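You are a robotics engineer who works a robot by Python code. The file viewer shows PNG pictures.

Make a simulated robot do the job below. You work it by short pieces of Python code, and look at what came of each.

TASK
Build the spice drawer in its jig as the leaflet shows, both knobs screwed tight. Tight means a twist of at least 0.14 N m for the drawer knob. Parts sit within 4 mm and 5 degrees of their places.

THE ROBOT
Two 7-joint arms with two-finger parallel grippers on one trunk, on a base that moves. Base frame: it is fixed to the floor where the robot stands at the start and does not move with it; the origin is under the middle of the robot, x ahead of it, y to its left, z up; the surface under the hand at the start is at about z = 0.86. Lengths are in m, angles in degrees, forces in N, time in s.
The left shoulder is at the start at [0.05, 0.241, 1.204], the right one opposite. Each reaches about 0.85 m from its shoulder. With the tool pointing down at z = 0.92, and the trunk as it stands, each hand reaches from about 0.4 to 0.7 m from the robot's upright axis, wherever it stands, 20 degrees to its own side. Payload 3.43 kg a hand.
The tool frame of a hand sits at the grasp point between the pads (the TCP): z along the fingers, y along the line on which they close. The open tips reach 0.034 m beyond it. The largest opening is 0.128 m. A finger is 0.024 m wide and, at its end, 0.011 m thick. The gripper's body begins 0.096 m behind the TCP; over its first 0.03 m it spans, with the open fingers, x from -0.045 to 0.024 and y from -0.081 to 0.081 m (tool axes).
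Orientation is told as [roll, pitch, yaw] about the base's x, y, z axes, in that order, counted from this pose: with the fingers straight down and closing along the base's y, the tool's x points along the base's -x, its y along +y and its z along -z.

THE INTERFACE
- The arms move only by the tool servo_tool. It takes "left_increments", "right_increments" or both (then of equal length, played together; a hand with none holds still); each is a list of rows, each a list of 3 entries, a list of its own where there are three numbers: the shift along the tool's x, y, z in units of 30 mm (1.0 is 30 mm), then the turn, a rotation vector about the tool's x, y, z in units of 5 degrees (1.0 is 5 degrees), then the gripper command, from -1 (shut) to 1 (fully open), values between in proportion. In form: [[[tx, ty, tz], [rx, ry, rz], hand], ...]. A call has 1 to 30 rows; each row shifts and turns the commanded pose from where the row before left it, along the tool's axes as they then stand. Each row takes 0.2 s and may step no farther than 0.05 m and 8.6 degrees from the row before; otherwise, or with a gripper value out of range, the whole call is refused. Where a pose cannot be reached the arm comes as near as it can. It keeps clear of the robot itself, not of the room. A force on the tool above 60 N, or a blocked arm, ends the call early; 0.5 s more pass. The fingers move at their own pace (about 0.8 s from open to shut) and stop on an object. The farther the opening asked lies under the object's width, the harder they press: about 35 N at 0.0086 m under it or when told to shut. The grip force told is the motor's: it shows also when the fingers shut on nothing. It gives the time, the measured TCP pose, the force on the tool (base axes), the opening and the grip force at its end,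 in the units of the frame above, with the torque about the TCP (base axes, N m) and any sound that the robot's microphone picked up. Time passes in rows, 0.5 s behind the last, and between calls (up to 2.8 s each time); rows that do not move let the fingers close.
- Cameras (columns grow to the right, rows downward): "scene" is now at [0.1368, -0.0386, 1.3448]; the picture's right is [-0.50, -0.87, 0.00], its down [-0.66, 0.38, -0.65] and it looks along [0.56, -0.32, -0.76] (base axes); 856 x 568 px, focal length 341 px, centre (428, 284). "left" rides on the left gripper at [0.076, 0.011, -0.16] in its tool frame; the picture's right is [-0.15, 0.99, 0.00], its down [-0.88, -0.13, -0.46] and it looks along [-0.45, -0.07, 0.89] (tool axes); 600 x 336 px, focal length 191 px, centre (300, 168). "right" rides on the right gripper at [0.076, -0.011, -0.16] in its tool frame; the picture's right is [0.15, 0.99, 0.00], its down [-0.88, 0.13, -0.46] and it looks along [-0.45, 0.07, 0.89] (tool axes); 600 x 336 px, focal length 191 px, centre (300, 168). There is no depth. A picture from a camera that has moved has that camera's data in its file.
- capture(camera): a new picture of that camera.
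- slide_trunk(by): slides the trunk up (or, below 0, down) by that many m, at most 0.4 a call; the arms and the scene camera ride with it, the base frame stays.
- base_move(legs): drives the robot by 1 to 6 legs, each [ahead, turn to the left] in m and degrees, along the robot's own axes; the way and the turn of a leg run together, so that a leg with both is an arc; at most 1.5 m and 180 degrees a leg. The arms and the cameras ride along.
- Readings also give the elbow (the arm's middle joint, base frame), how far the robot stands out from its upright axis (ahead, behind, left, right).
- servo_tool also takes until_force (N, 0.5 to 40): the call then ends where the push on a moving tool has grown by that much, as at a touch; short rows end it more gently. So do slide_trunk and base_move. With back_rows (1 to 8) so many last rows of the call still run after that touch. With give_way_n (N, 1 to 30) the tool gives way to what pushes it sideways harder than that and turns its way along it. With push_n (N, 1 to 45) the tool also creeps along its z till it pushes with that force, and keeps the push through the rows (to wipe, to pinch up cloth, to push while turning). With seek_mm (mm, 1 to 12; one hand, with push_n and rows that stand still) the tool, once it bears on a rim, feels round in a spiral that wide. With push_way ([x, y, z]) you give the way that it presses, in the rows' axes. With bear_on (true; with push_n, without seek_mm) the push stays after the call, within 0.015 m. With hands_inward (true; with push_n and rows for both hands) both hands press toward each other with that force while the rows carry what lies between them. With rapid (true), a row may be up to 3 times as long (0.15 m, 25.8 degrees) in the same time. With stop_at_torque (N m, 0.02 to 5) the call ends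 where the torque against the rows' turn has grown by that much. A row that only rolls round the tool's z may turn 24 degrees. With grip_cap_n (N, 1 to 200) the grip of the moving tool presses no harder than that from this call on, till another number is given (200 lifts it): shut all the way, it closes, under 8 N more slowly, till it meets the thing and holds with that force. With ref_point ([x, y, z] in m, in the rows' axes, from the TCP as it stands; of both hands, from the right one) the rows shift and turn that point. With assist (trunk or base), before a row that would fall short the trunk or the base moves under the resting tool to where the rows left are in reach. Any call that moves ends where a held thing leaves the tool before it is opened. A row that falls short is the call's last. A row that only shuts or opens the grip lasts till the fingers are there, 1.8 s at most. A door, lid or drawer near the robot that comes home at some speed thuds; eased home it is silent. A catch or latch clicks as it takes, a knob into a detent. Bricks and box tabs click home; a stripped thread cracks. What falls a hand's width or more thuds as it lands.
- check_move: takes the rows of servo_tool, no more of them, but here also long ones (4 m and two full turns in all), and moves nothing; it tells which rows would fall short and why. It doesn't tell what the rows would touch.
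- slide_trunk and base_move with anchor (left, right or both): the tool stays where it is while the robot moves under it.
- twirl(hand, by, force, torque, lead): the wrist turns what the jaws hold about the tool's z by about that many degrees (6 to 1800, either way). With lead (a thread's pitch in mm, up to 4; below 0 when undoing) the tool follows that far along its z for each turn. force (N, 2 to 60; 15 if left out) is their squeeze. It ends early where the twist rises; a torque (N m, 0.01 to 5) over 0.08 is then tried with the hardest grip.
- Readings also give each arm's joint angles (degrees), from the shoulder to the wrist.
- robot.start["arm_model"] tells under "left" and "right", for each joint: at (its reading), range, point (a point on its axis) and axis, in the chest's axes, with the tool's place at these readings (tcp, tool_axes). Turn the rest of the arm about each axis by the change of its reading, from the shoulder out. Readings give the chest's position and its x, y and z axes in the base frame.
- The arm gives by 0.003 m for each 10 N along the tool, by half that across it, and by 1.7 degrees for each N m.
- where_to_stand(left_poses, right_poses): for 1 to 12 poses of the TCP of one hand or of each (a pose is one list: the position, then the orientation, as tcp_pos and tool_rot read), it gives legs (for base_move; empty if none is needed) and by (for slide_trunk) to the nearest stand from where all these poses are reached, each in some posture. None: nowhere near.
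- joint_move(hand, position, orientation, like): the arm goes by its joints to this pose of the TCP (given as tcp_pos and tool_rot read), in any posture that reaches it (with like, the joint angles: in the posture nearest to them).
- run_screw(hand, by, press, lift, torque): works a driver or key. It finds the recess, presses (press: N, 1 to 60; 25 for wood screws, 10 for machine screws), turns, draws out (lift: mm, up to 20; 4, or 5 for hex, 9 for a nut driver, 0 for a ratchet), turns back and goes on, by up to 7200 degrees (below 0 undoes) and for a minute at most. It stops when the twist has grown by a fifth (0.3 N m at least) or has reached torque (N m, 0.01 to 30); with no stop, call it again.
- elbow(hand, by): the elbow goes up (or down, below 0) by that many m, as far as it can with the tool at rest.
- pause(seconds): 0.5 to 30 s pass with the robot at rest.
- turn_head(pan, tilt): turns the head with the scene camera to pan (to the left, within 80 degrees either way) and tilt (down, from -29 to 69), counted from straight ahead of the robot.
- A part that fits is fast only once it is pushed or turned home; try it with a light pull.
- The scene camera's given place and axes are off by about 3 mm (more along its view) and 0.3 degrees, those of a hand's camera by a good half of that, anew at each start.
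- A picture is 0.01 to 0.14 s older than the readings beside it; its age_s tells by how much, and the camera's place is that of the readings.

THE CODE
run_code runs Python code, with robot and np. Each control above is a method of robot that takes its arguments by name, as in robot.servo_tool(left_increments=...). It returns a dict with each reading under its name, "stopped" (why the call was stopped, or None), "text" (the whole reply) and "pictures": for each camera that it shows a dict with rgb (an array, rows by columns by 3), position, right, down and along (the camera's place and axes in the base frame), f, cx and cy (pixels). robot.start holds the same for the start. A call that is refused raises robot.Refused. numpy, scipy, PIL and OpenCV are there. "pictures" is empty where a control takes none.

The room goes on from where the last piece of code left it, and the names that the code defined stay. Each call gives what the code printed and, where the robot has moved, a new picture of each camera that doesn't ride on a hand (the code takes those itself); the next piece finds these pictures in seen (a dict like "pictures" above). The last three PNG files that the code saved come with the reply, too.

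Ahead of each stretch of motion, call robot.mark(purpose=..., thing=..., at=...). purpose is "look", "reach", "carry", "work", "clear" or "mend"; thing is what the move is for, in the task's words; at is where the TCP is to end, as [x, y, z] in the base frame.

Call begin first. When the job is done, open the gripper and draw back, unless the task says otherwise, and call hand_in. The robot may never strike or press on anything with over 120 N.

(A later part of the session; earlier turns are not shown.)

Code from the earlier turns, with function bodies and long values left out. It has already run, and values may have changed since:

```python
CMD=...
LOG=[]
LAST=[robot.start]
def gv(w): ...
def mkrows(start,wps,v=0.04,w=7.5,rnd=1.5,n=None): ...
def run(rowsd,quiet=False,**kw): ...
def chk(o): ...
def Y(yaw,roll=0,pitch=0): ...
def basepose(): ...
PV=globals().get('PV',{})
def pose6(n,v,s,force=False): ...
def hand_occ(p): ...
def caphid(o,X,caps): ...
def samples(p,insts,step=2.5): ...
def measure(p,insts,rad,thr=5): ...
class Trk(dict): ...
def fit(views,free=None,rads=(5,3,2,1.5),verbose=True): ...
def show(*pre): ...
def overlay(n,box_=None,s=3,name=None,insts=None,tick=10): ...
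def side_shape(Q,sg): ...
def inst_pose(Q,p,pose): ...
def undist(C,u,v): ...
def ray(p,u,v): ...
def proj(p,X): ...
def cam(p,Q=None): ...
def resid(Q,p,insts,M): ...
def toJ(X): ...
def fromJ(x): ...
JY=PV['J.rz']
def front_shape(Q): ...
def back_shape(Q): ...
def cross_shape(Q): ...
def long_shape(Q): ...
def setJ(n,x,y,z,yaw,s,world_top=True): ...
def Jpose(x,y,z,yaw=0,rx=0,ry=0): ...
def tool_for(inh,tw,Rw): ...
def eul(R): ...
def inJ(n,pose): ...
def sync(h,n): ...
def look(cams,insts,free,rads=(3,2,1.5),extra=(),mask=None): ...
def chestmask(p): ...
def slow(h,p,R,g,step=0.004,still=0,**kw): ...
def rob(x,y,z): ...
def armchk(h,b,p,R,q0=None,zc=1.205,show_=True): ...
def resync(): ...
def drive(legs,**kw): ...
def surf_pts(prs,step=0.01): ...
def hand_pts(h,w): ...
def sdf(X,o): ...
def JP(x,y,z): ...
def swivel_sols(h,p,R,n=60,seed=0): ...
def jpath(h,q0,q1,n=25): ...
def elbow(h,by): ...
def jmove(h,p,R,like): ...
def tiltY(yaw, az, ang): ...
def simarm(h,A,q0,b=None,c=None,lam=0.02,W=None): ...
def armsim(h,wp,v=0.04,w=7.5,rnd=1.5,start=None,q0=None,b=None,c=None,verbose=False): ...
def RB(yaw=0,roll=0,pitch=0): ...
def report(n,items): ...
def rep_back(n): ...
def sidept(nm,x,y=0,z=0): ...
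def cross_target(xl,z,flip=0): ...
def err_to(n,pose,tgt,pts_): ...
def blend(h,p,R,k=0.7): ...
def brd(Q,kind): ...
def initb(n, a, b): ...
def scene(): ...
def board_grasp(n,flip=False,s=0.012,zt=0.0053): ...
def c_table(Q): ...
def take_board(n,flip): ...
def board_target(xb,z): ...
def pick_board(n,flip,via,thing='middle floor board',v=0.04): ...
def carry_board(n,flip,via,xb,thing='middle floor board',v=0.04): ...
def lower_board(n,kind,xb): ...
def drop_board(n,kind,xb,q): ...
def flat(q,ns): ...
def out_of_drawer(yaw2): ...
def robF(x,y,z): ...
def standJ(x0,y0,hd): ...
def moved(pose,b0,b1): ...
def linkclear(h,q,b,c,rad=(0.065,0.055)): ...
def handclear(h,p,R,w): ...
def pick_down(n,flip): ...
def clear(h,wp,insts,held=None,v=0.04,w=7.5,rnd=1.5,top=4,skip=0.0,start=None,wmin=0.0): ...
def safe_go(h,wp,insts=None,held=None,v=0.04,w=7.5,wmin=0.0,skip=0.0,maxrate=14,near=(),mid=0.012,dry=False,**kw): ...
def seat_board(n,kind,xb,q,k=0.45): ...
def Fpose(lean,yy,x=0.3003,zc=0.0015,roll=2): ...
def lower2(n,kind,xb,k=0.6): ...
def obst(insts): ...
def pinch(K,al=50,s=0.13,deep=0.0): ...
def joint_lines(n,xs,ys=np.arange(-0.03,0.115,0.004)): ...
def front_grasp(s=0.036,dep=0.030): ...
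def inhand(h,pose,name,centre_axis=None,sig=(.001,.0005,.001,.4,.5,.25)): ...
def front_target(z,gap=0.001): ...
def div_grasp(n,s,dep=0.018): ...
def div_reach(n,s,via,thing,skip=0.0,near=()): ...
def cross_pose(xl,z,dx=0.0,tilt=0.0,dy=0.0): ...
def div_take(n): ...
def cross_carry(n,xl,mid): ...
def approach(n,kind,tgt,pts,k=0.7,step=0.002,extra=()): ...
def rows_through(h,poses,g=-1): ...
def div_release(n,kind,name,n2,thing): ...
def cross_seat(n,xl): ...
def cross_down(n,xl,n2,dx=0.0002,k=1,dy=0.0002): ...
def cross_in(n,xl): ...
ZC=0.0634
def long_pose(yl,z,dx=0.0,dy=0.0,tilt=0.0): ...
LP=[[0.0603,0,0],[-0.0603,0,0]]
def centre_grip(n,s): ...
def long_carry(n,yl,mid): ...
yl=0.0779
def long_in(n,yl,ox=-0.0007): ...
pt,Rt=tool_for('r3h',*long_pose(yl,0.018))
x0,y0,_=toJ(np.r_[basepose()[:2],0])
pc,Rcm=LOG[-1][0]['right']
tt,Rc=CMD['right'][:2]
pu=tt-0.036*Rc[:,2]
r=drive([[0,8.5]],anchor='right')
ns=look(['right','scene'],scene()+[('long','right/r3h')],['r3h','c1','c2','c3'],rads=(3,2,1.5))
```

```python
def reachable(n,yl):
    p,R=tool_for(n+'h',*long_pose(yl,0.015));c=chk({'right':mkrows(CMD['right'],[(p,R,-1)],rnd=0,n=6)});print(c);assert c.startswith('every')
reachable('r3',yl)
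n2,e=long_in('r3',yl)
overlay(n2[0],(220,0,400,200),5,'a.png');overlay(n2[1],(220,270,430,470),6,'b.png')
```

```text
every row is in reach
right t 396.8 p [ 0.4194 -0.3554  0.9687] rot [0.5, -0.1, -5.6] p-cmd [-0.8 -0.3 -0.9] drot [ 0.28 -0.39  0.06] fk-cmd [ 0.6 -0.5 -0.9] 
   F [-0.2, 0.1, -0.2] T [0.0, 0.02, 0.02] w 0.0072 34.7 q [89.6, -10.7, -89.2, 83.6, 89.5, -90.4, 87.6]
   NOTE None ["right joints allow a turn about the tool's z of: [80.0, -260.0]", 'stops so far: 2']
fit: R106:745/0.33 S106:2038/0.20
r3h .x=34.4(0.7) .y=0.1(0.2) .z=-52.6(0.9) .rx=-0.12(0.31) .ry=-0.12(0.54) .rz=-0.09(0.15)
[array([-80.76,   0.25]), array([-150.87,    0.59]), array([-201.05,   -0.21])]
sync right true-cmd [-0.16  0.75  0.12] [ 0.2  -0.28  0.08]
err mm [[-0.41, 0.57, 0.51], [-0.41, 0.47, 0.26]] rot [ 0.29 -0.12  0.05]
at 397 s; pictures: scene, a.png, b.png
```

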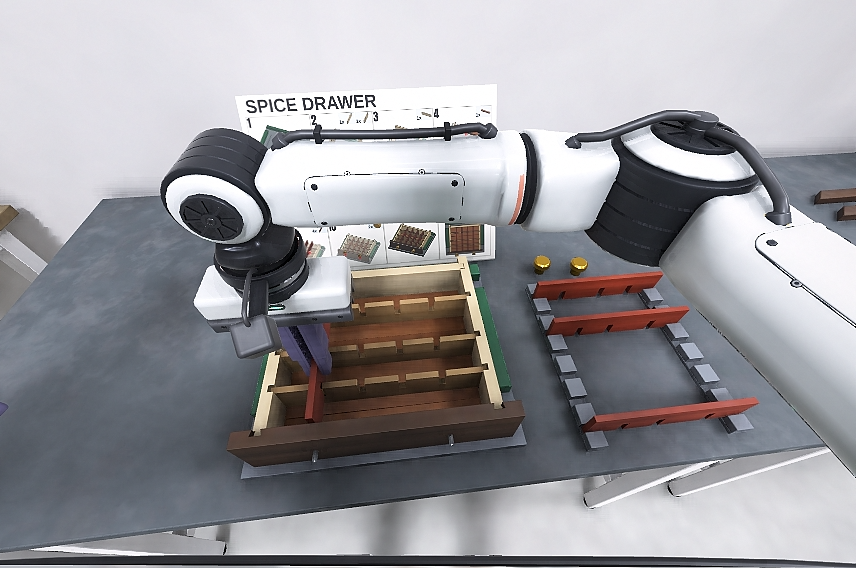

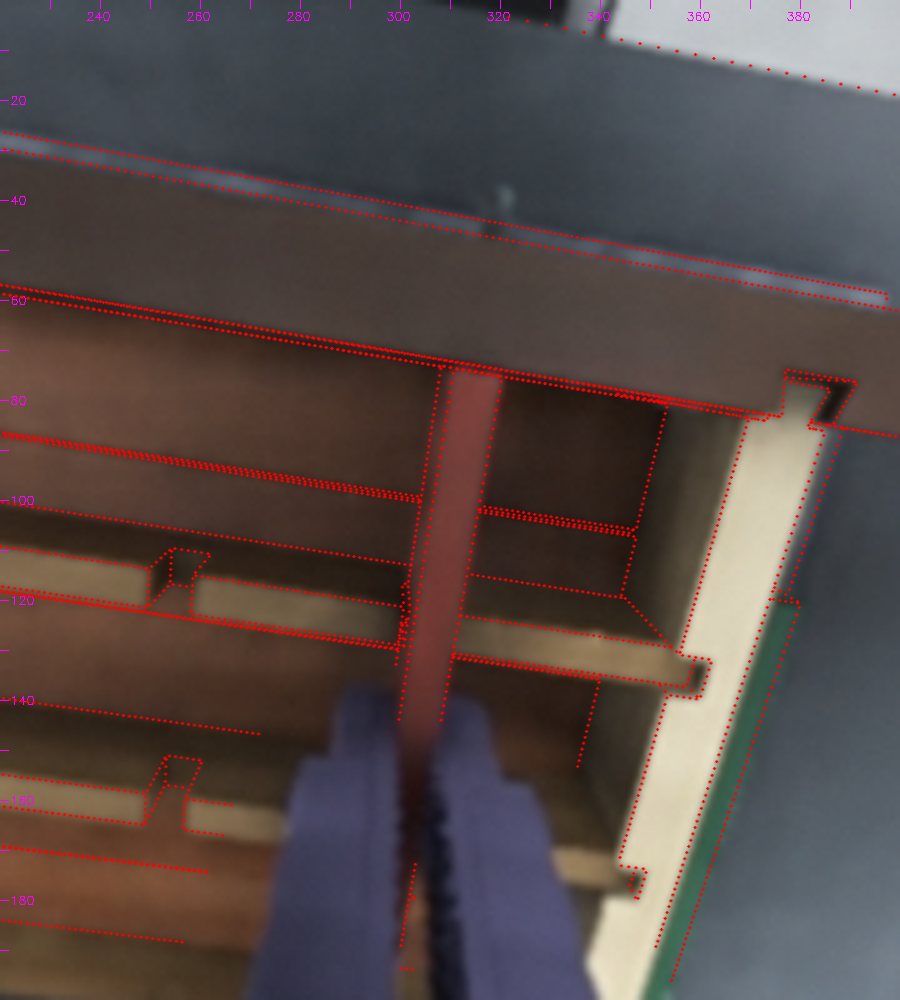

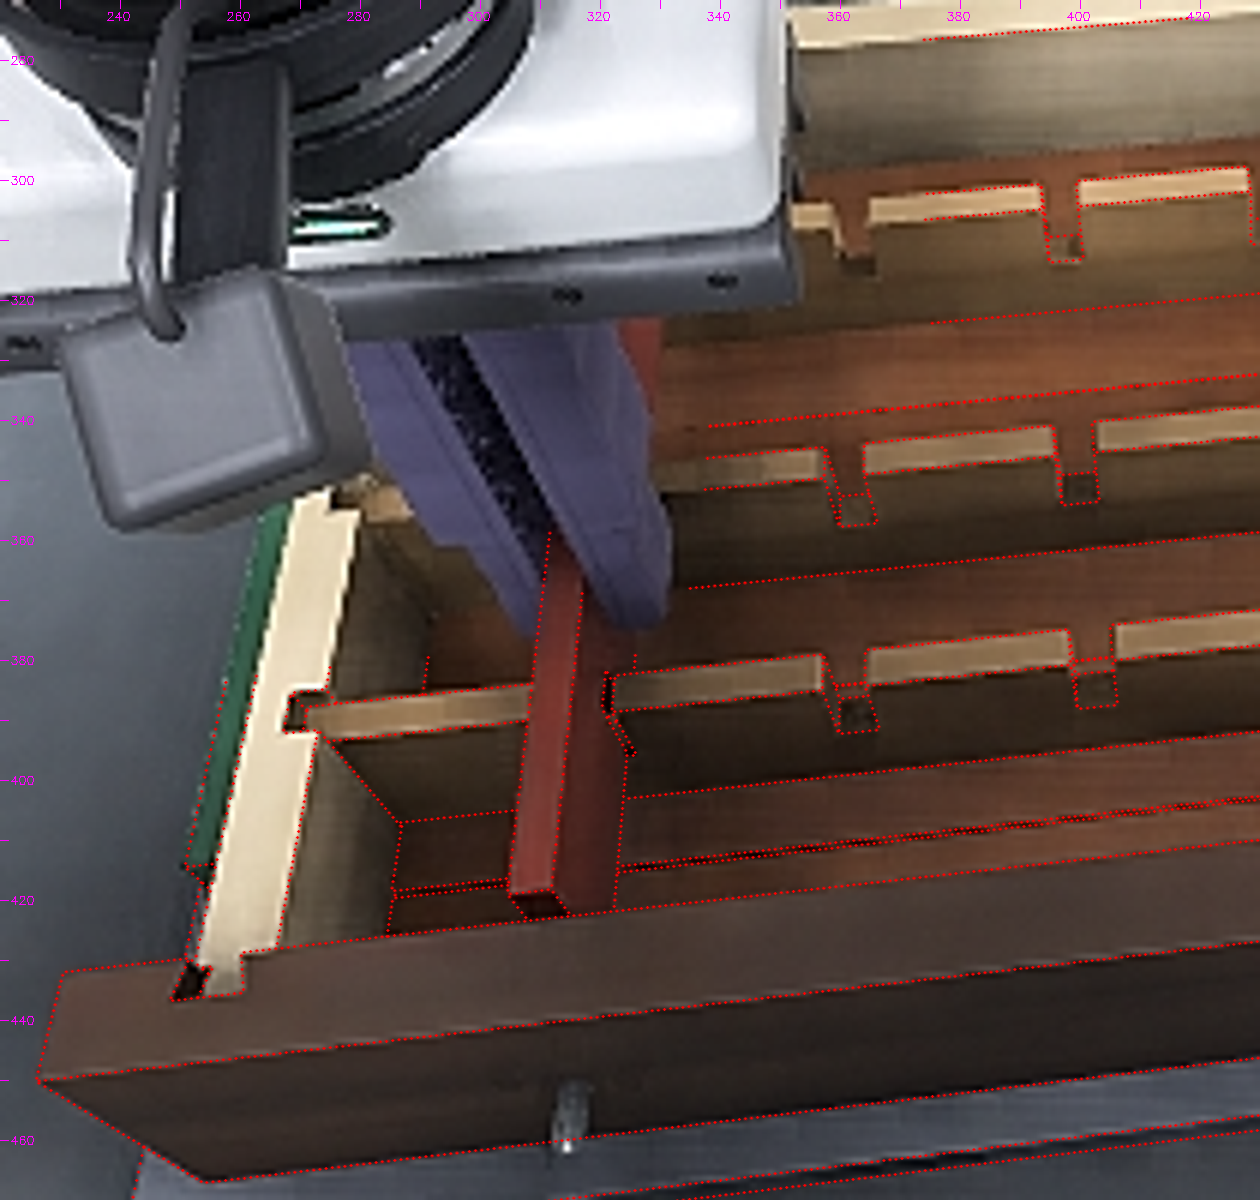

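```python
def long_down(n,yl):
    T=lambda z,dx,dy:tool_for(n+'h',*long_pose(yl,z,dx,dy,0));z2=ZC-0.0227
    rows=rows_through('right',[(T(z2-0.0010,-0.0005,0.0004),3),(T(z2-0.0015,0.0006,-0.0005),3),(T(z2-0.003,0.0001,0),2),(T(z2-0.007,0,0),2),(T(0.022,0,0),3),(T(0.0157,0,0),4)])
    r=run({'right':rows},until_force=7)
    n2=look(['right','scene'],scene()+[('long','right/'+n+'h')],[n+'h','c1','c2','c3'],rads=(2,1.5));show(n+'h')
    print([np.round([PV[c_+'.x']*1e3,PV[c_+'.y']*1e3],2) for c_ in('c1','c2','c3')])
    z=CMD['right'][0][2];sync('right',n2[0])
    if not r['stopped']: CMD['right'][0][2]-=max(0,r['right_force'][2])*0.0003
    return n2,err_to(n2[0],'right/'+n+'h',long_pose(yl,0.018),LP)
n2,e=long_down('r3',yl)
overlay(n2[0],(220,0,400,200),5,'a.png');overlay(n2[1],(220,270,430,470),6,'b.png')
```

```text
right t 401.1 p [ 0.421  -0.3551  0.9439] rot [0.1, 0.0, -5.6] p-cmd [ 0.5 -0.5  2.7] drot [-0.03 -0.11  0.03] fk-cmd [ 1.2 -1.6  1.6] 
   F [0.8, 0.9, 0.3] T [-0.02, 0.02, -0.03] w 0.0072 34.8 q [87.0, -10.8, -91.4, 83.1, 87.2, -88.6, 87.3]
   NOTE stopped in row 17 (right hand): the force on the tool changed by as much as was asked; the commanded pose now lies on the row's line, as far along as the tool got ["right joints allow a turn about the tool's z of: [80.0, -250.0]", 'stops so far: 2', "stopped in row 17 (right hand): the force on the tool changed by as much as was asked; the commanded pose now lies on the row's line, as far along as the tool got"]
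fit: R107:804/0.32 S107:1879/0.20
r3h .x=34.5(1.0) .y=0.0(0.2) .z=-52.8(0.9) .rx=-0.22(0.30) .ry=-0.28(0.73) .rz=-0.06(0.17)
[array([-80.55,   0.04]), array([-150.84,   -0.12]), array([-200.96,   -0.58])]
sync right true-cmd [-0.25  0.02 -0.4 ] [ 0.02 -0.    0.05]
err mm [[0.26, 0.04, 0.22], [0.26, -0.06, -0.38]] rot [-0.09 -0.29  0.05]
at 401 s; pictures: scene, a.png, b.png
```

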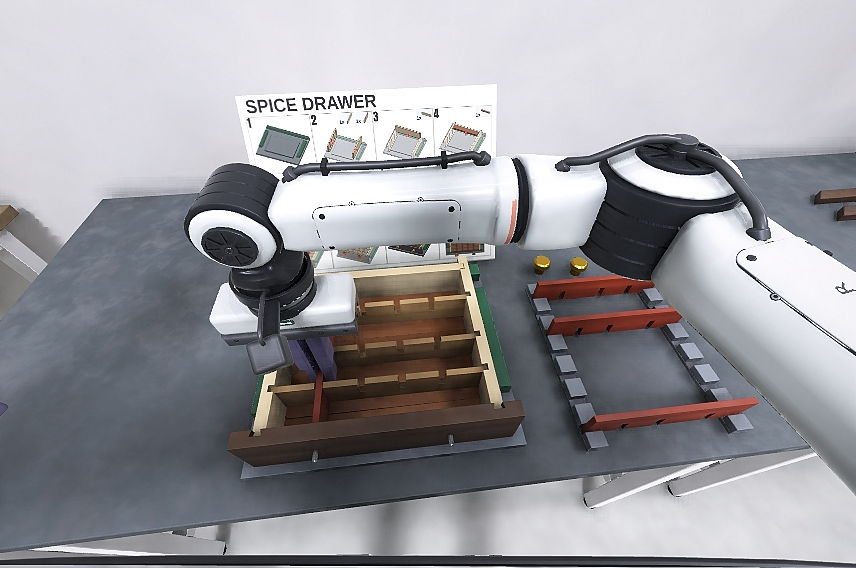

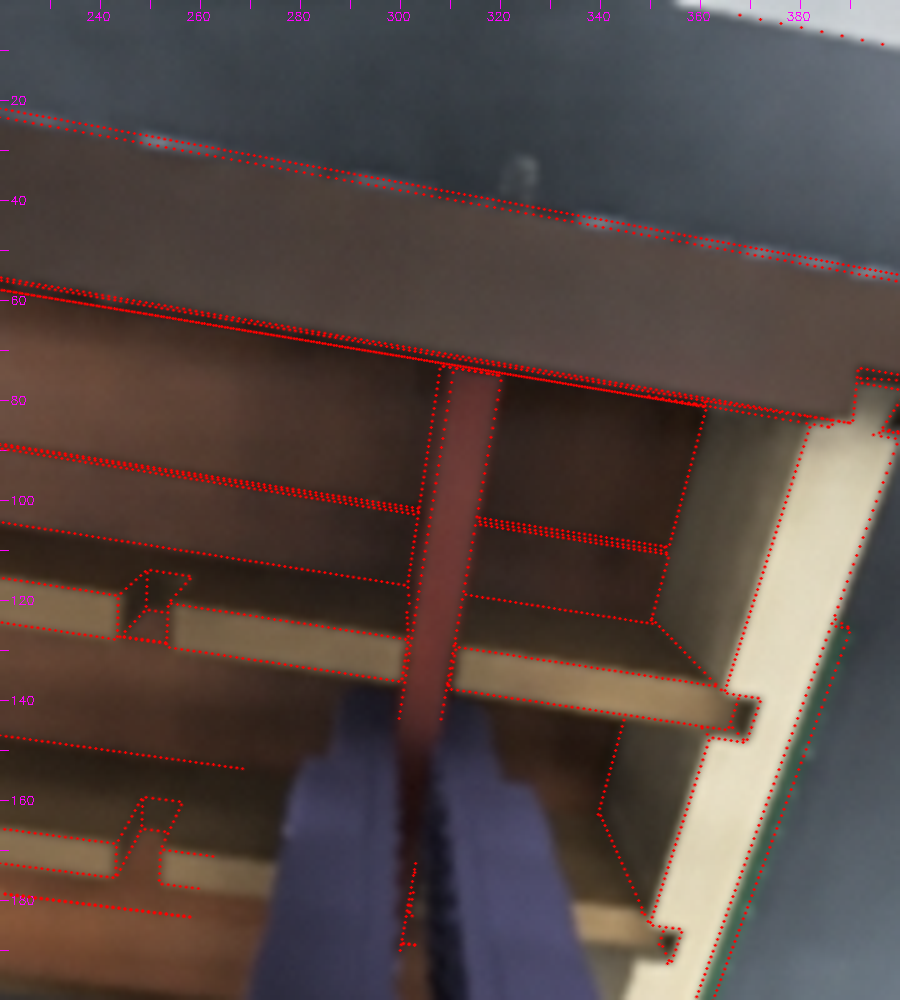

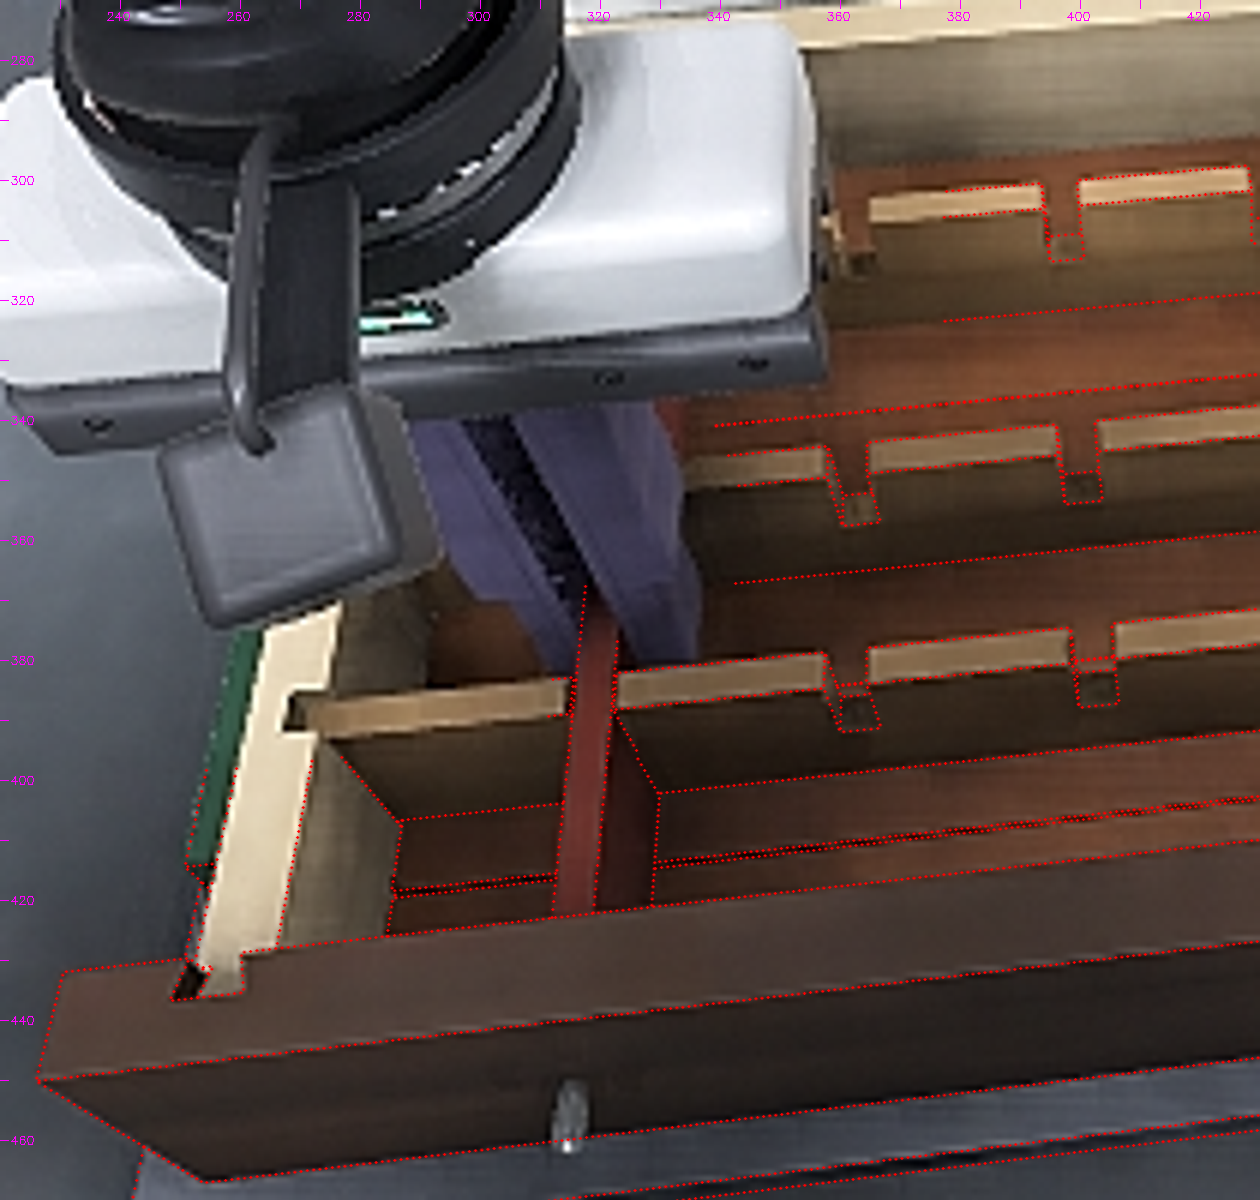

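```python
div_release('r3','long','l1',n2,'long divider')
out=[(CMD['right'][0]+[0,0,0.058],CMD['right'][1],gv(0.018),0.02)]
ns=div_reach('r1',-0.035,out+[(JP(-0.14,-0.10,1.008),Y(JY+32),gv(0.02)),(JP(-0.07,-0.33,0.99),Y(JY+80),gv(0.021))],'long divider',skip=0.18)
fit([ns[1]],free=['c1','c2','c3','l1'],rads=(2,1.5))
for k in('c1','c2','c3','l1'):show(k)
overlay(ns[0],(200,0,420,200),5,'a.png');overlay(ns[1],(210,230,760,500),3,'b.png')
```

```text
0.0182 [0.1, -0.6, -0.7]
clear hand [(7, 'long:r10', 0.98), (26, 'rack:J1', 0.99), (26, 'sideR:sR0', 0.36), (26, 'table:TB0', 0.99)]
clear hand [(7, 'long:r10', 0.98), (26, 'rack:J1', 0.99), (26, 'sideR:sR0', 0.36), (26, 'table:TB0', 0.99)]
sim right rows 22 err 0.0 rate [ 2  6  2  5  2  2 13] margin [78 12 56 40 71 19 85] end [ 82  50 -87  82  85 -87 -65]
right t 407.0 p [ 0.4943 -0.85    0.9209] rot [0.1, 0.2, 83.8] p-cmd [-2.5 -2.4  0.9] drot [-0.19  0.12 -0.39] fk-cmd [-1.5 -0.2  1. ] 
   F [0.3, -0.3, 0.2] T [-0.05, -0.02, -0.03] w 0.0203 0.1 q [80.3, 50.2, -84.2, 81.9, 84.1, -87.7, -64.7]
   NOTE None ["right joints allow a turn about the tool's z of: [230.0, -100.0]", 'stops so far: 2']
fit: R108:297/0.35 S108:3098/0.20
sync right true-cmd [-1.86 -0.23  0.59] [-0.14  0.12 -0.35]
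grasp err [-2.08 -0.57  0.59] [-0.14  0.12 -0.43]
fit: S108:3101/0.19
c1 .x=-80.5(0.3) .y=0.0(0.2) .z=17.8(0.4) .rx=0.00(0.00) .ry=-0.01(0.27) .rz=-0.15(0.06)
c2 .x=-150.7(0.3) .y=0.0(0.3) .z=17.9(0.4) .rx=0.00(0.00) .ry=0.10(0.21) .rz=-0.10(0.05)
c3 .x=-200.7(0.2) .y=-0.3(0.3) .z=17.8(0.4) .rx=0.00(0.00) .ry=0.05(0.20) .rz=-0.17(0.05)
l1 .x=-140.3(0.4) .y=77.9(0.2) .z=17.8(0.5) .rx=-0.07(0.20) .ry=0.00(0.00) .rz=0.28(0.07)
at 407 s; pictures: scene, a.png, b.png
```

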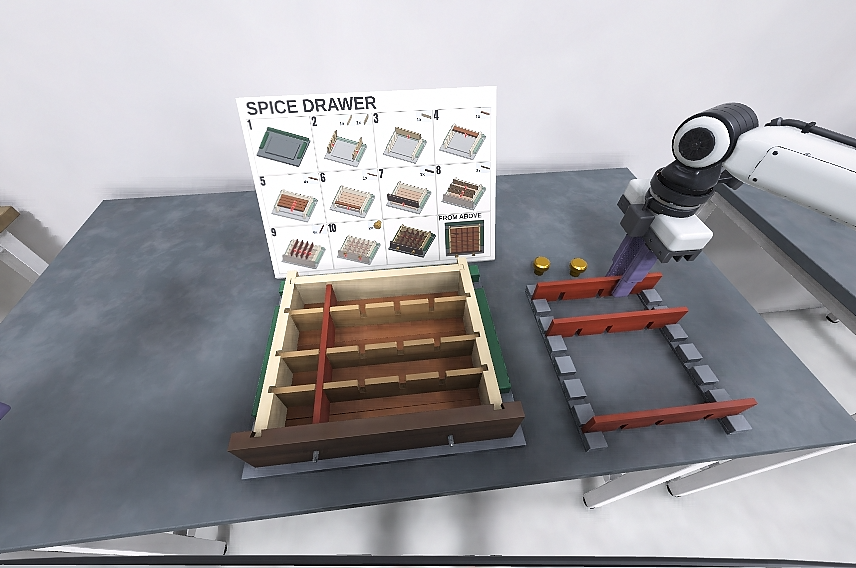

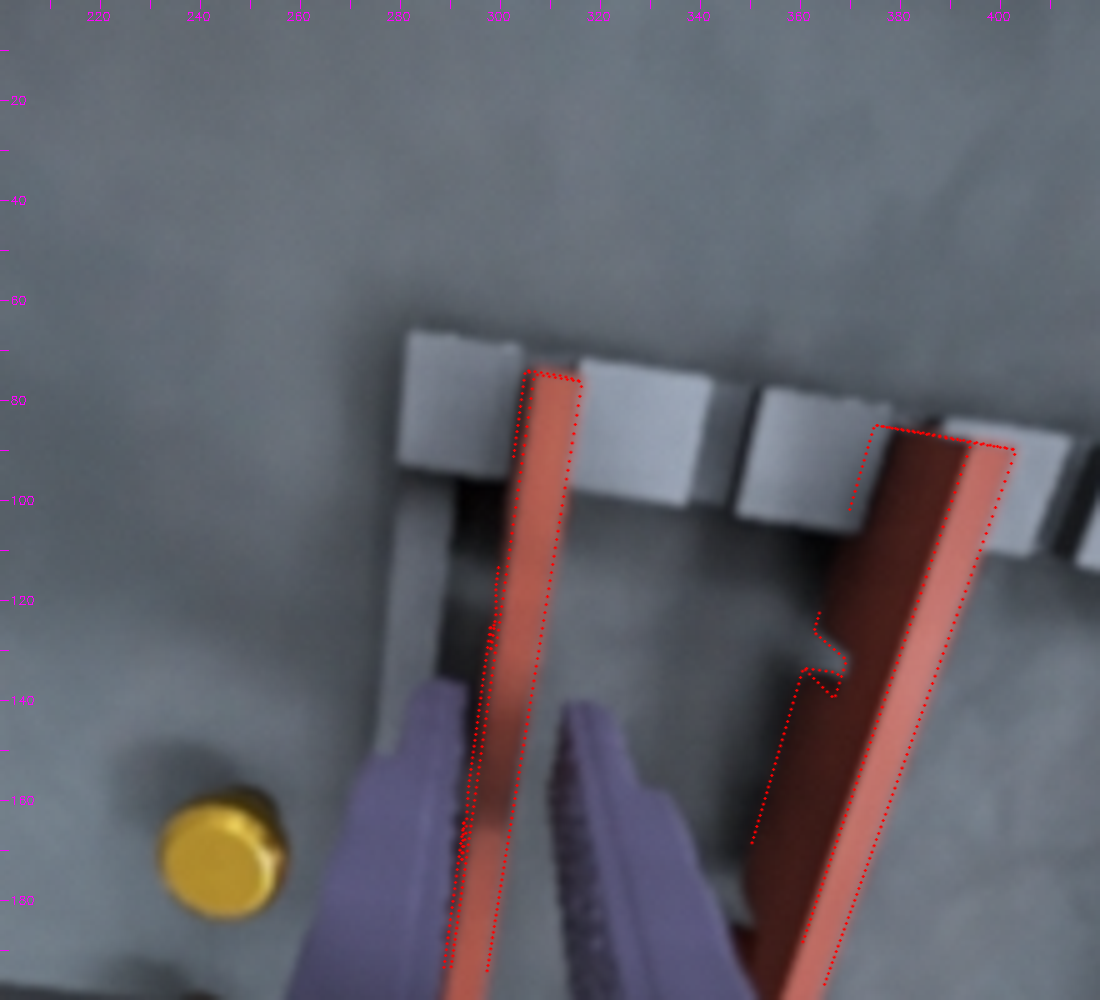

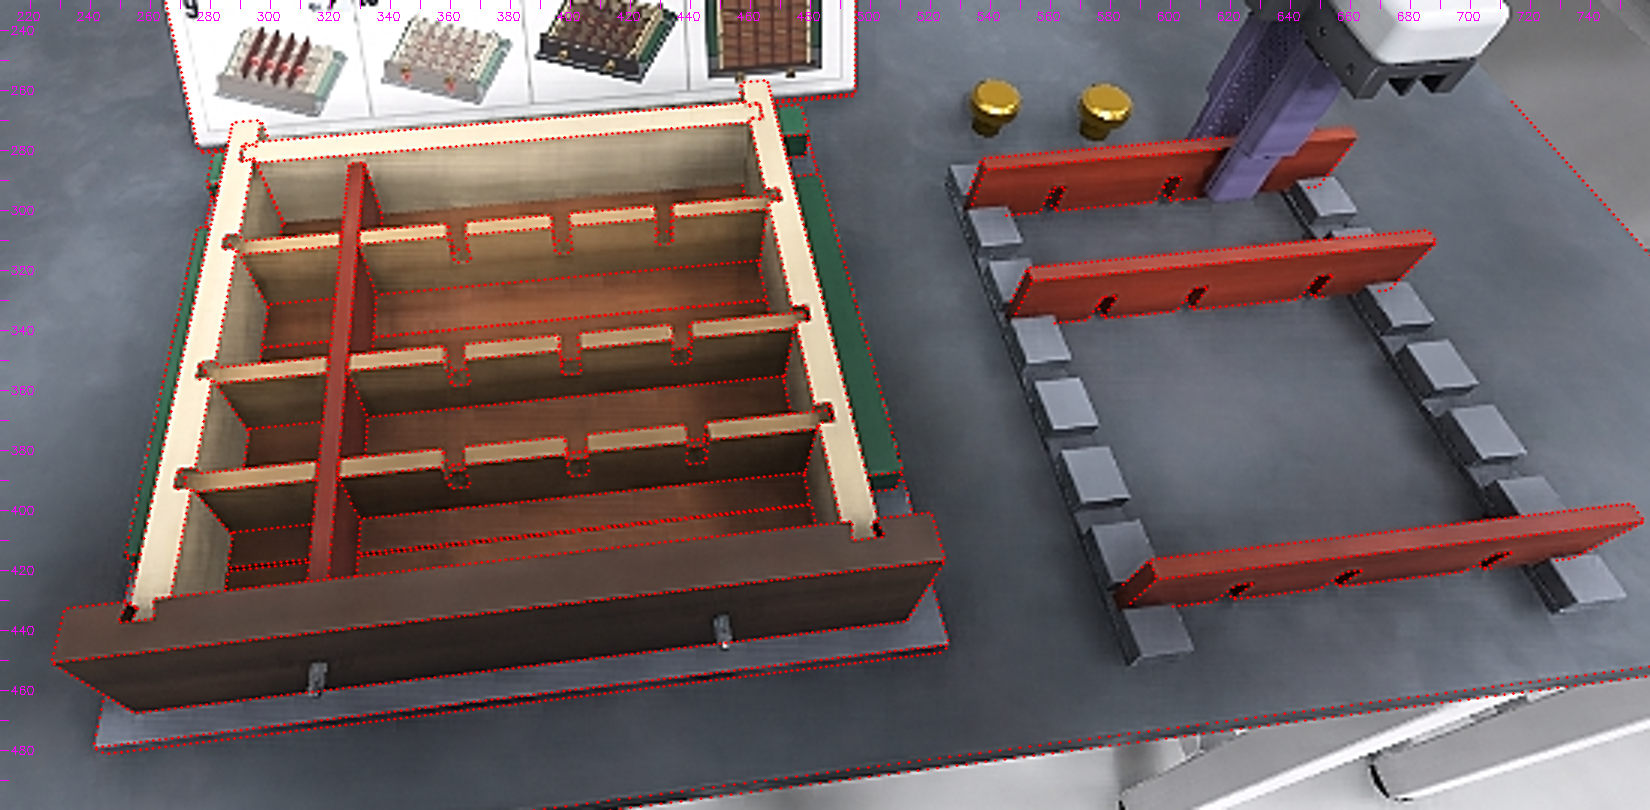

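```python
centre_grip('r1',-0.035);div_take('r1');yl=0.0259
ns,e=long_carry('r1',yl,[(JP(-0.09,-0.28,1.02),Y(JY+68),-1),(JP(-0.155,-0.08,1.022),Y(JY+22),-1)])
overlay(ns[0],(220,0,400,200),5,'a.png');overlay(ns[1],(220,220,540,480),4,'b.png')
```

```text
width 0.0074 35.1 [0.1, 0.5, 0.6]
in hand [ 35.71  -0.15 -53.84] [-0.19 -0.15  0.43]
clear hand [(37, 'cross:c30', 0.99), (38, 'cross:c20', 0.99), (45, 'sideR:sR0', 0.49), (51, 'long:l10', 0.99)]
clear part [(4, 'front:fr0', 0.99), (11, 'back:bk0', 0.99), (17, 'cross:c20', 0.99), (18, 'cross:c10', 0.99)]
sim right rows 20 err 0.0 rate [ 3  5  1  5  1  3 13] margin [79 25 63 39 71 16 84] end [ 90   2 -83  97  91 -92  88]
right t 412.6 p [ 0.4131 -0.4087  1.009 ] rot [4.7, 0.4, -5.5] p-cmd [-0.7  0.4  1.5] drot [0.24 0.38 0.26] fk-cmd [-0.5 -0.1  1.5] 
   F [0.6, 0.7, -1.0] T [-0.03, 0.07, -0.02] w 0.0073 34.7 q [92.5, 2.5, -85.1, 96.8, 93.6, -90.1, 87.9]
   NOTE None ["right joints allow a turn about the tool's z of: [80.0, -260.0]", 'stops so far: 2']
fit: R109:887/0.33 S109:2174/0.19
r1h .x=35.6(0.6) .y=0.1(0.2) .z=-53.9(0.9) .rx=-0.19(0.20) .ry=-0.06(0.34) .rz=-0.01(0.13)
sync right true-cmd [-0.78  0.13  1.2 ] [0.12 0.36 0.22]
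err mm [[-1.3, 0.55, 0.65], [-1.3, 0.12, 1.3]] rot [-0.1   0.31  0.2 ]
at 413 s; pictures: scene, a.png, b.png
```

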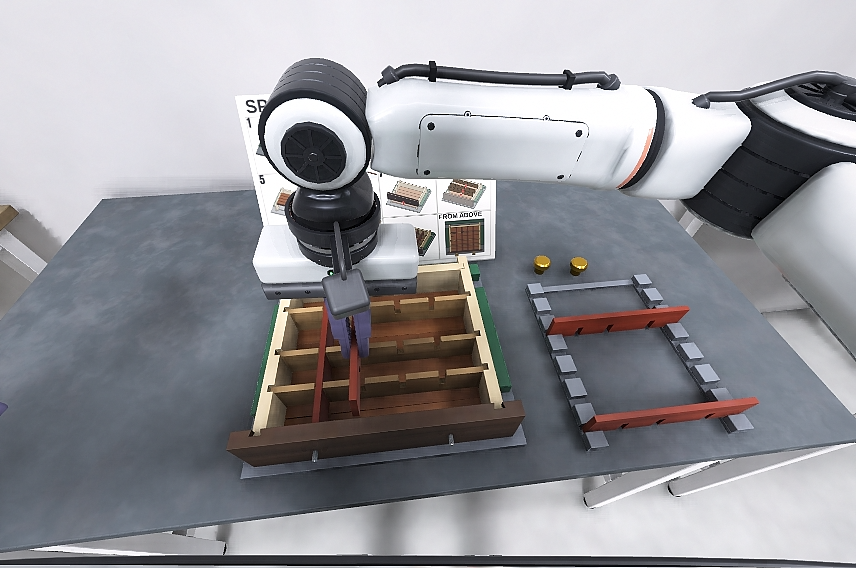

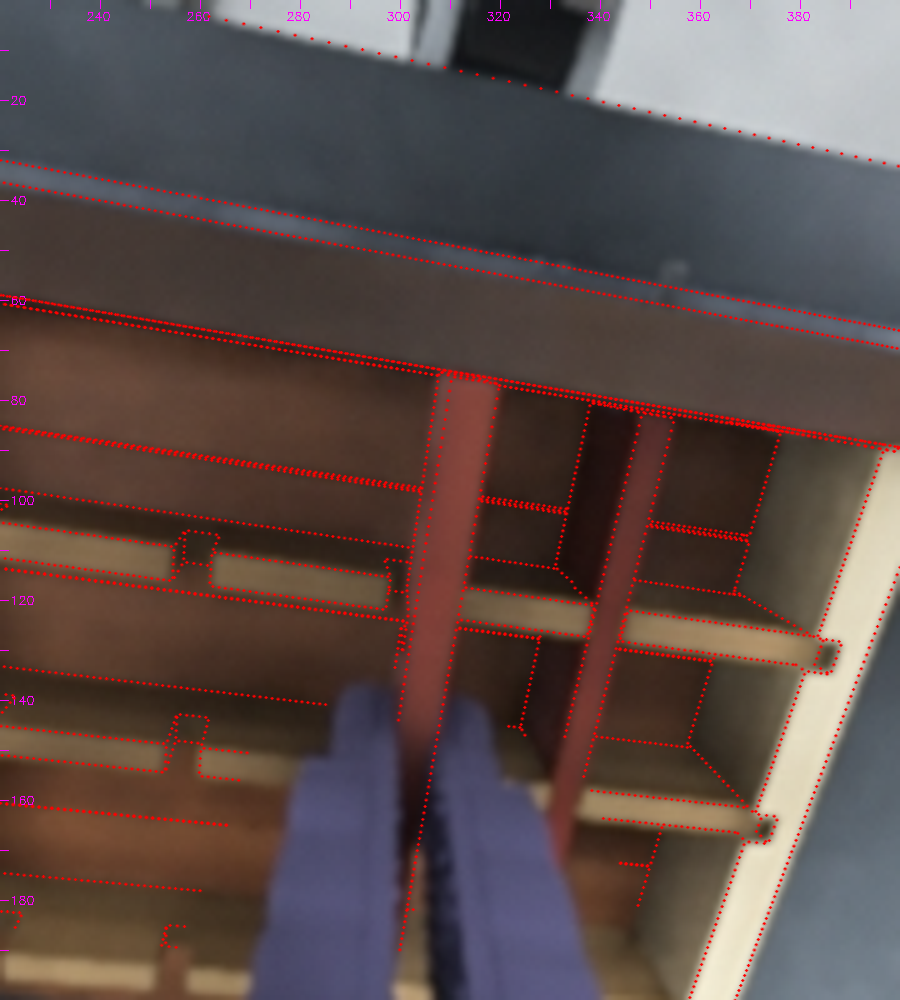

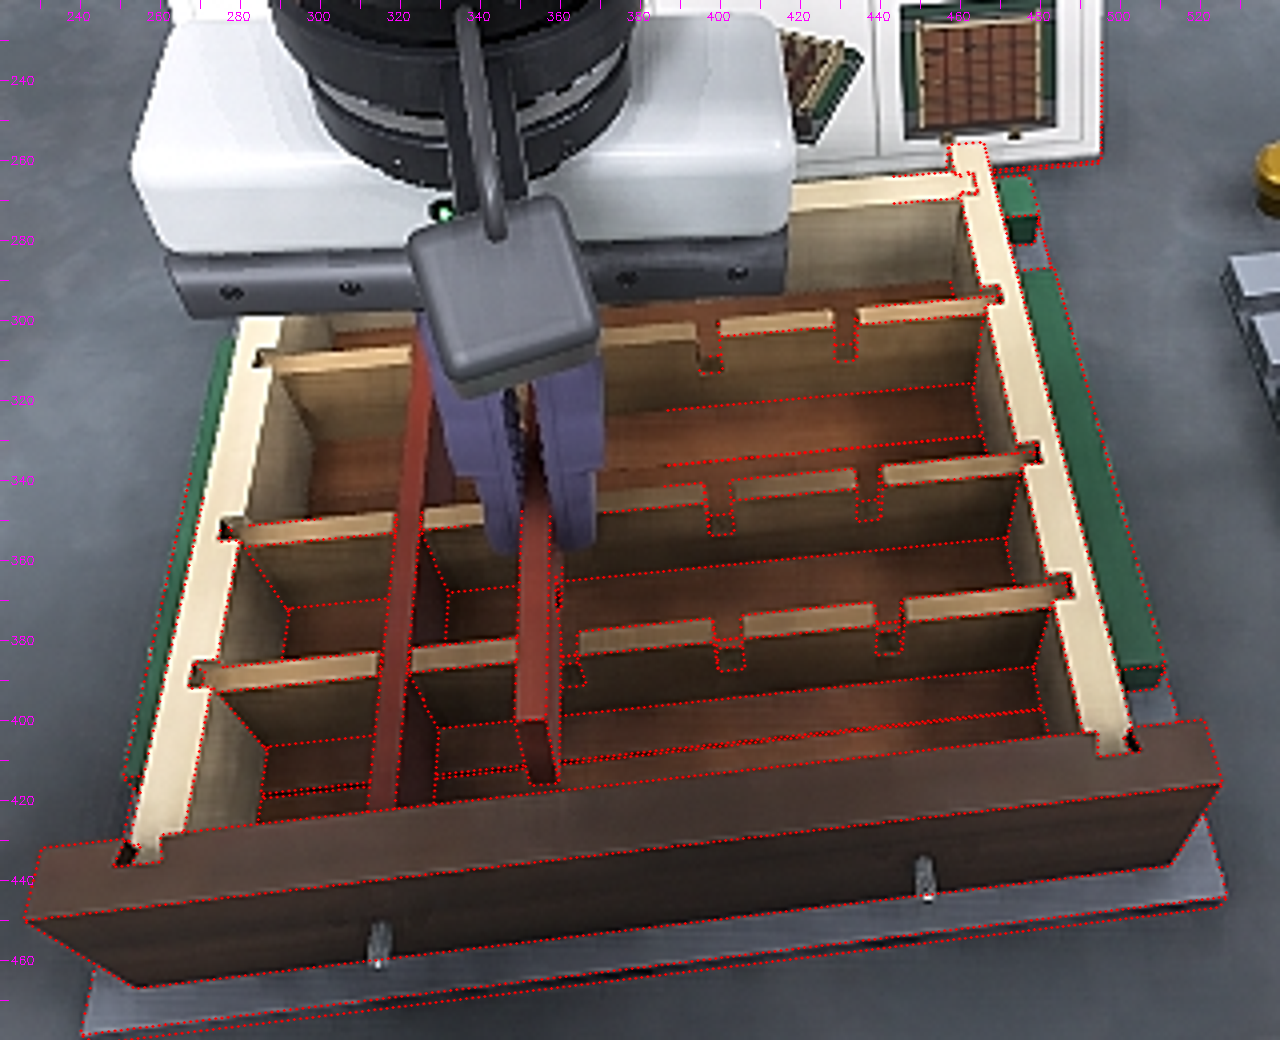

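```python
def long_in(n,yl,ox=-0.0007):
    T=lambda z,dx,dy,tl:tool_for(n+'h',*long_pose(yl,z,dx,dy,tl))
    robot.mark(purpose='work',thing='long divider',at=T(0.018,0,0,0)[0].tolist())
    rows=rows_through('right',[(T(0.079,-0.0002,0.0013,4.5),2),(T(0.0735,-0.0003,0.0013,4.5),2),(T(0.068,-0.0006,0.0013,4.5),2),(T(ZC+0.001,ox,0.0013,4.5),2),(T(ZC-0.0011,ox,0.0012,4.5),2),(T(ZC-0.0014,ox,-0.0007,4.5),3),(T(ZC-0.004,ox,-0.0004,3),2),(T(ZC-0.009,ox,0,0),3),(T(ZC-0.0195,ox*0.6,0,0),3)])
    r=run({'right':rows},until_force=7)
    v=[PV[n+'h.'+k] for k in('x','y','z','rx','ry','rz')];pose6(n+'h',v,[.001,.0003,.001,.4,1,.2],True)
    n2=look(['right','scene'],scene()+[('long','right/'+n+'h')],[n+'h','c1','c2','c3'],rads=(3,2,1.5));show(n+'h')
    print([np.round([PV[c_+'.x']*1e3,PV[c_+'.y']*1e3],2) for c_ in('c1','c2','c3')])
    sync('right',n2[0])
    return n2,err_to(n2[0],'right/'+n+'h',long_pose(yl,ZC-0.0195),LP)
def long_seat(n,yl):
    reachable(n,yl);n2,e=long_in(n,yl)
    if LAST[0]['stopped'] or abs(e[:,2]).max()>2 or np.linalg.norm(LAST[0]['right_force'])>5: return n2,None
    return long_down(n,yl)
n2,e=long_seat('r1',yl)
overlay(n2[0],(220,0,400,200),5,'a.png');overlay(n2[1],(240,270,520,470),5,'b.png')
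```

```text
every row is in reach
right t 417.2 p [ 0.4144 -0.4083  0.9696] rot [0.1, 0.0, -5.8] p-cmd [ 0.6 -1.8 -1. ] drot [-0.1  -0.05 -0.06] fk-cmd [ 0.5 -1.  -0.4] 
   F [0.8, 0.3, -0.9] T [0.02, 0.01, 0.01] w 0.0073 35.1 q [90.2, -1.1, -89.7, 93.9, 90.2, -90.3, 88.6]
   NOTE None ["right joints allow a turn about the tool's z of: [80.0, -260.0]", 'stops so far: 2']
fit: R110:859/0.34 S110:2019/0.19
r1h .x=35.5(0.8) .y=0.1(0.2) .z=-53.8(0.9) .rx=-0.10(0.28) .ry=-0.01(0.58) .rz=-0.06(0.15)
[array([-80.34,  -0.61]), array([-150.89,   -0.29]), array([-200.64,   -0.26])]
sync right true-cmd [ 0.03 -0.47 -1.08] [-0.1   0.02 -0.08]
err mm [[-0.4, -0.18, -1.06], [-0.4, -0.27, -0.93]] rot [-0.01  0.06  0.04]
right t 420.8 p [ 0.4156 -0.4079  0.9436] rot [0.1, 0.0, -5.8] p-cmd [ 1.4 -1.2  1.3] drot [ 0.   -0.01  0.07] fk-cmd [0.3 0.  3. ] 
   F [-1.5, 0.3, 4.6] T [0.01, 0.28, -0.01] w 0.0073 34.8 q [87.7, -1.2, -91.8, 93.5, 87.7, -88.3, 88.2]
   NOTE None ["right joints allow a turn about the tool's z of: [80.0, -260.0]", 'stops so far: 2']
fit: R111:825/0.34 S111:1928/0.19
r1h .x=35.6(1.0) .y=0.1(0.3) .z=-53.8(1.0) .rx=-0.18(0.33) .ry=0.01(0.89) .rz=-0.01(0.17)
[array([-80.3 ,  -0.43]), array([-150.76,   -0.32]), array([-200.64,   -0.21])]
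sync right true-cmd [ 0.28 -0.06  2.19] [-0.    0.06  0.09]
err mm [[0.25, -0.02, -0.25], [0.25, -0.23, -0.09]] rot [-0.1   0.07  0.1 ]
at 421 s; pictures: scene, a.png, b.png
```

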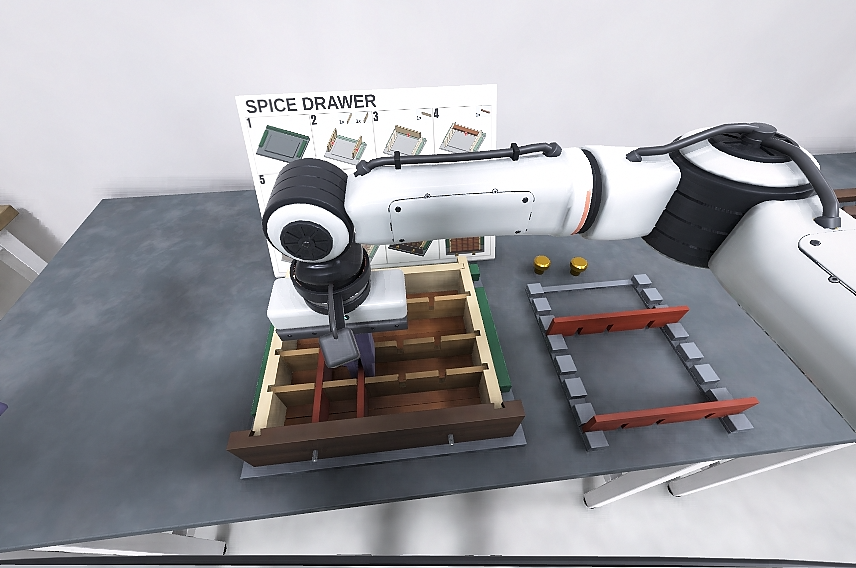

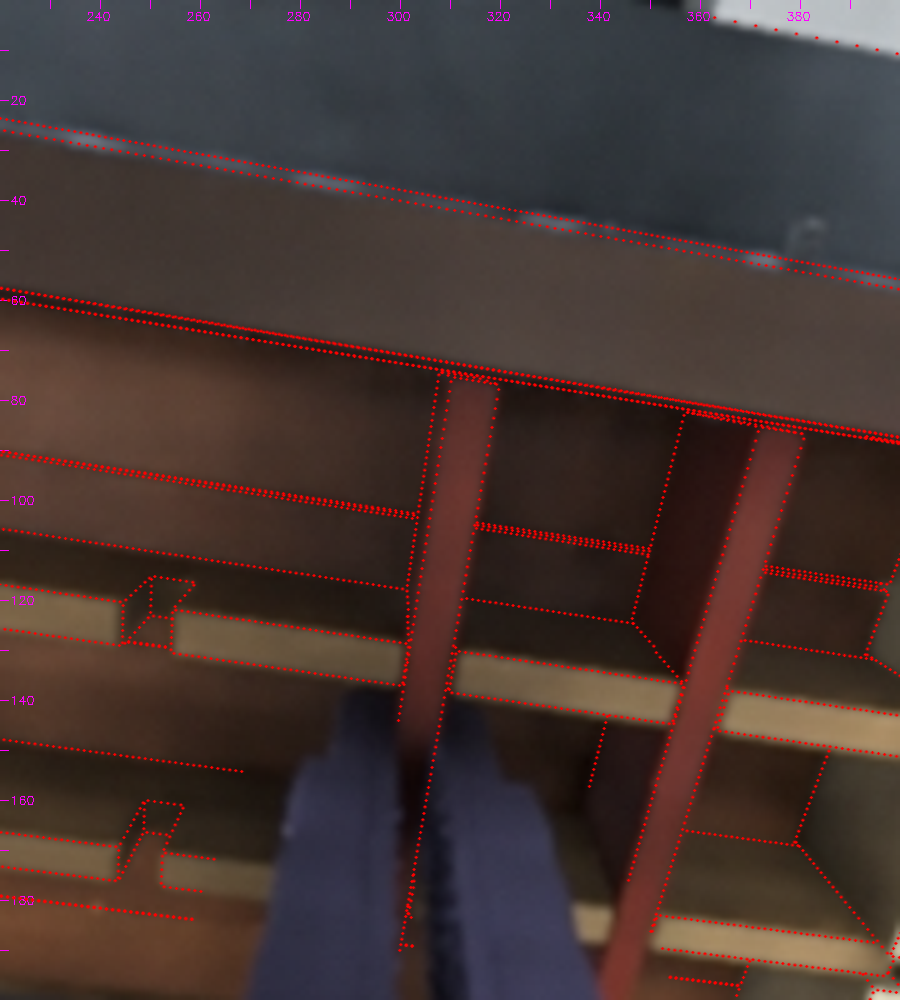

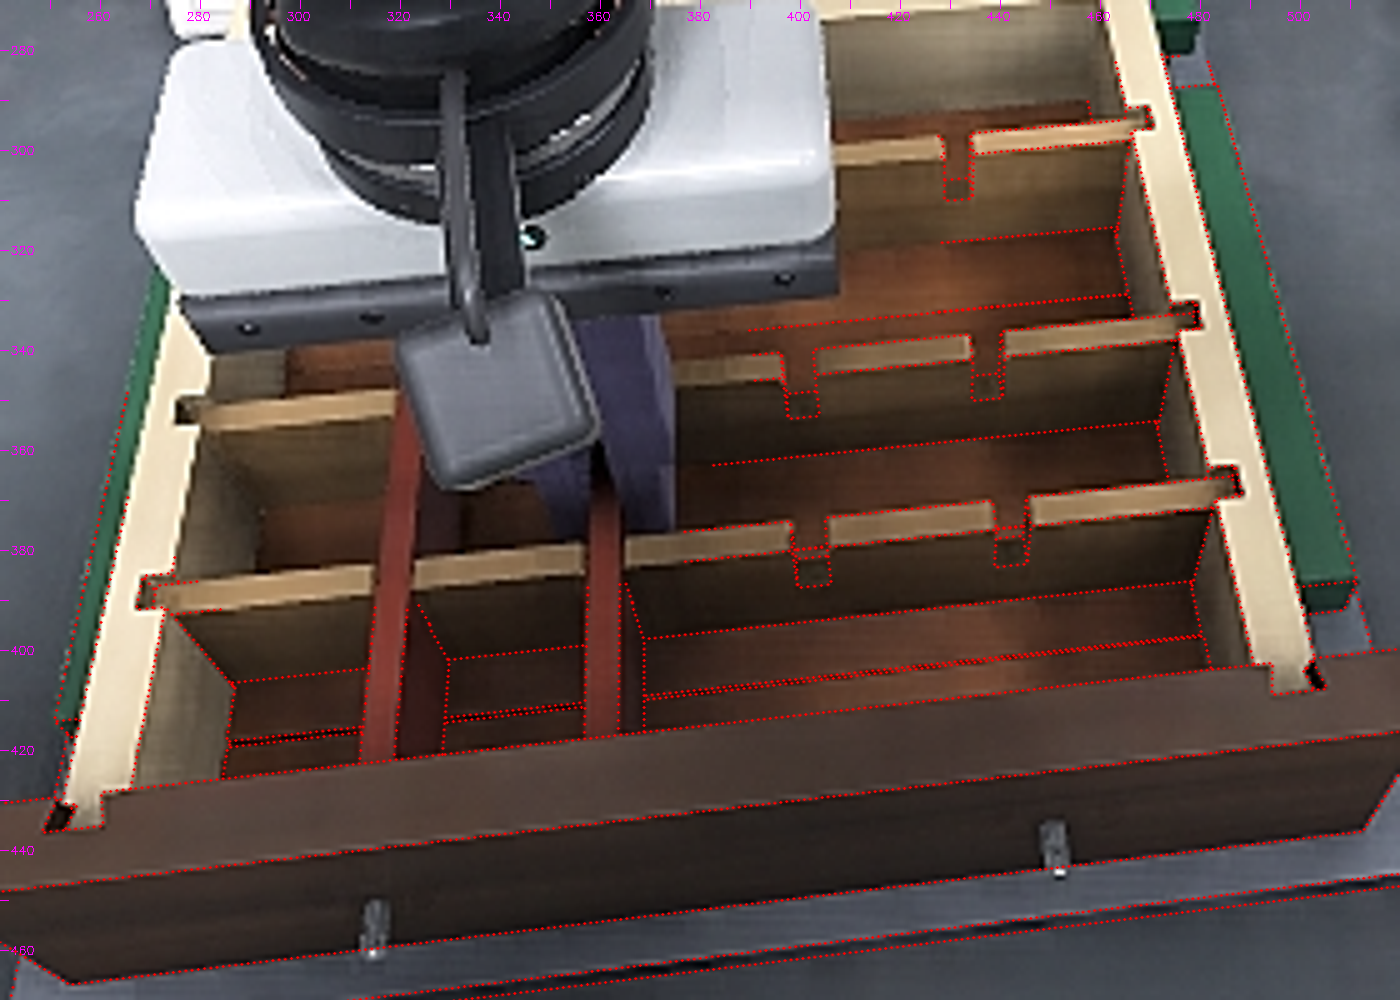

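```python
div_release('r1','long','l2',n2,'long divider')
out=[(CMD['right'][0]+[0,0,0.058],CMD['right'][1],gv(0.018),0.02)]
ns=div_reach('r4',-0.025,out+[(JP(-0.17,-0.14,1.008),Y(JY+32),gv(0.02)),(JP(-0.235,-0.34,0.99),Y(JY+80),gv(0.021))],'long divider',skip=0.18)
fit([ns[1]],free=['c1','c2','c3','l1','l2'],rads=(2,1.5))
for k in('c1','c2','c3','l1','l2'):show(k)
overlay(ns[0],(200,0,420,200),5,'a.png');overlay(ns[1],(210,230,760,500),3,'b.png')
```

```text
0.0183 [-0.7, -0.3, -0.2]
clear hand [(7, 'long:r40', 0.97), (26, 'table:TB0', 0.99), (29, 'long:l20', 0.0), (29, 'sideR:sR0', 0.31)]
clear hand [(7, 'long:r40', 0.97), (26, 'table:TB0', 0.99), (29, 'long:l20', 0.0), (29, 'sideR:sR0', 0.31)]
sim right rows 21 err 0.0 rate [ 2  8  2  5  3  3 13] margin [77 22 55 10 70 19 84] end [ 79  86 -89 133  82 -83 -49]
right t 426.7 p [ 0.2777 -0.8161  0.9203] rot [-0.4, -0.2, 83.9] p-cmd [ 0.7 -1.   0.3] drot [ 0.16 -0.42 -0.29] fk-cmd [ 1.  -0.7 -0. ] 
   F [0.5, -0.6, -0.4] T [0.0, -0.03, 0.01] w 0.0202 0.1 q [75.8, 86.3, -86.6, 133.2, 81.7, -82.3, -48.9]
   NOTE None ["right joints allow a turn about the tool's z of: [220.0, -120.0]", 'stops so far: 2']
fit: R112:221/0.31 S112:2877/0.20
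sync right true-cmd [-0.05 -0.39 -0.17] [ 0.09 -0.45 -0.27]
grasp err [-0.07 -0.09 -0.17] [ 0.08 -0.45 -0.22]
fit: S112:2884/0.20
c1 .x=-80.3(0.3) .y=-0.3(0.2) .z=17.9(0.4) .rx=0.00(0.00) .ry=0.06(0.26) .rz=-0.08(0.06)
c2 .x=-150.5(0.3) .y=-0.6(0.3) .z=17.9(0.4) .rx=0.00(0.00) .ry=0.11(0.22) .rz=-0.08(0.05)
c3 .x=-200.4(0.2) .y=-0.0(0.3) .z=17.9(0.5) .rx=0.00(0.00) .ry=0.07(0.20) .rz=-0.09(0.05)
l1 .x=-140.3(0.5) .y=77.7(0.2) .z=17.8(0.5) .rx=-0.08(0.25) .ry=0.00(0.00) .rz=0.16(0.08)
l2 .x=-140.3(0.5) .y=25.5(0.2) .z=17.8(0.5) .rx=-0.10(0.21) .ry=0.00(0.00) .rz=0.02(0.08)
at 427 s; pictures: scene, a.png, b.png
```

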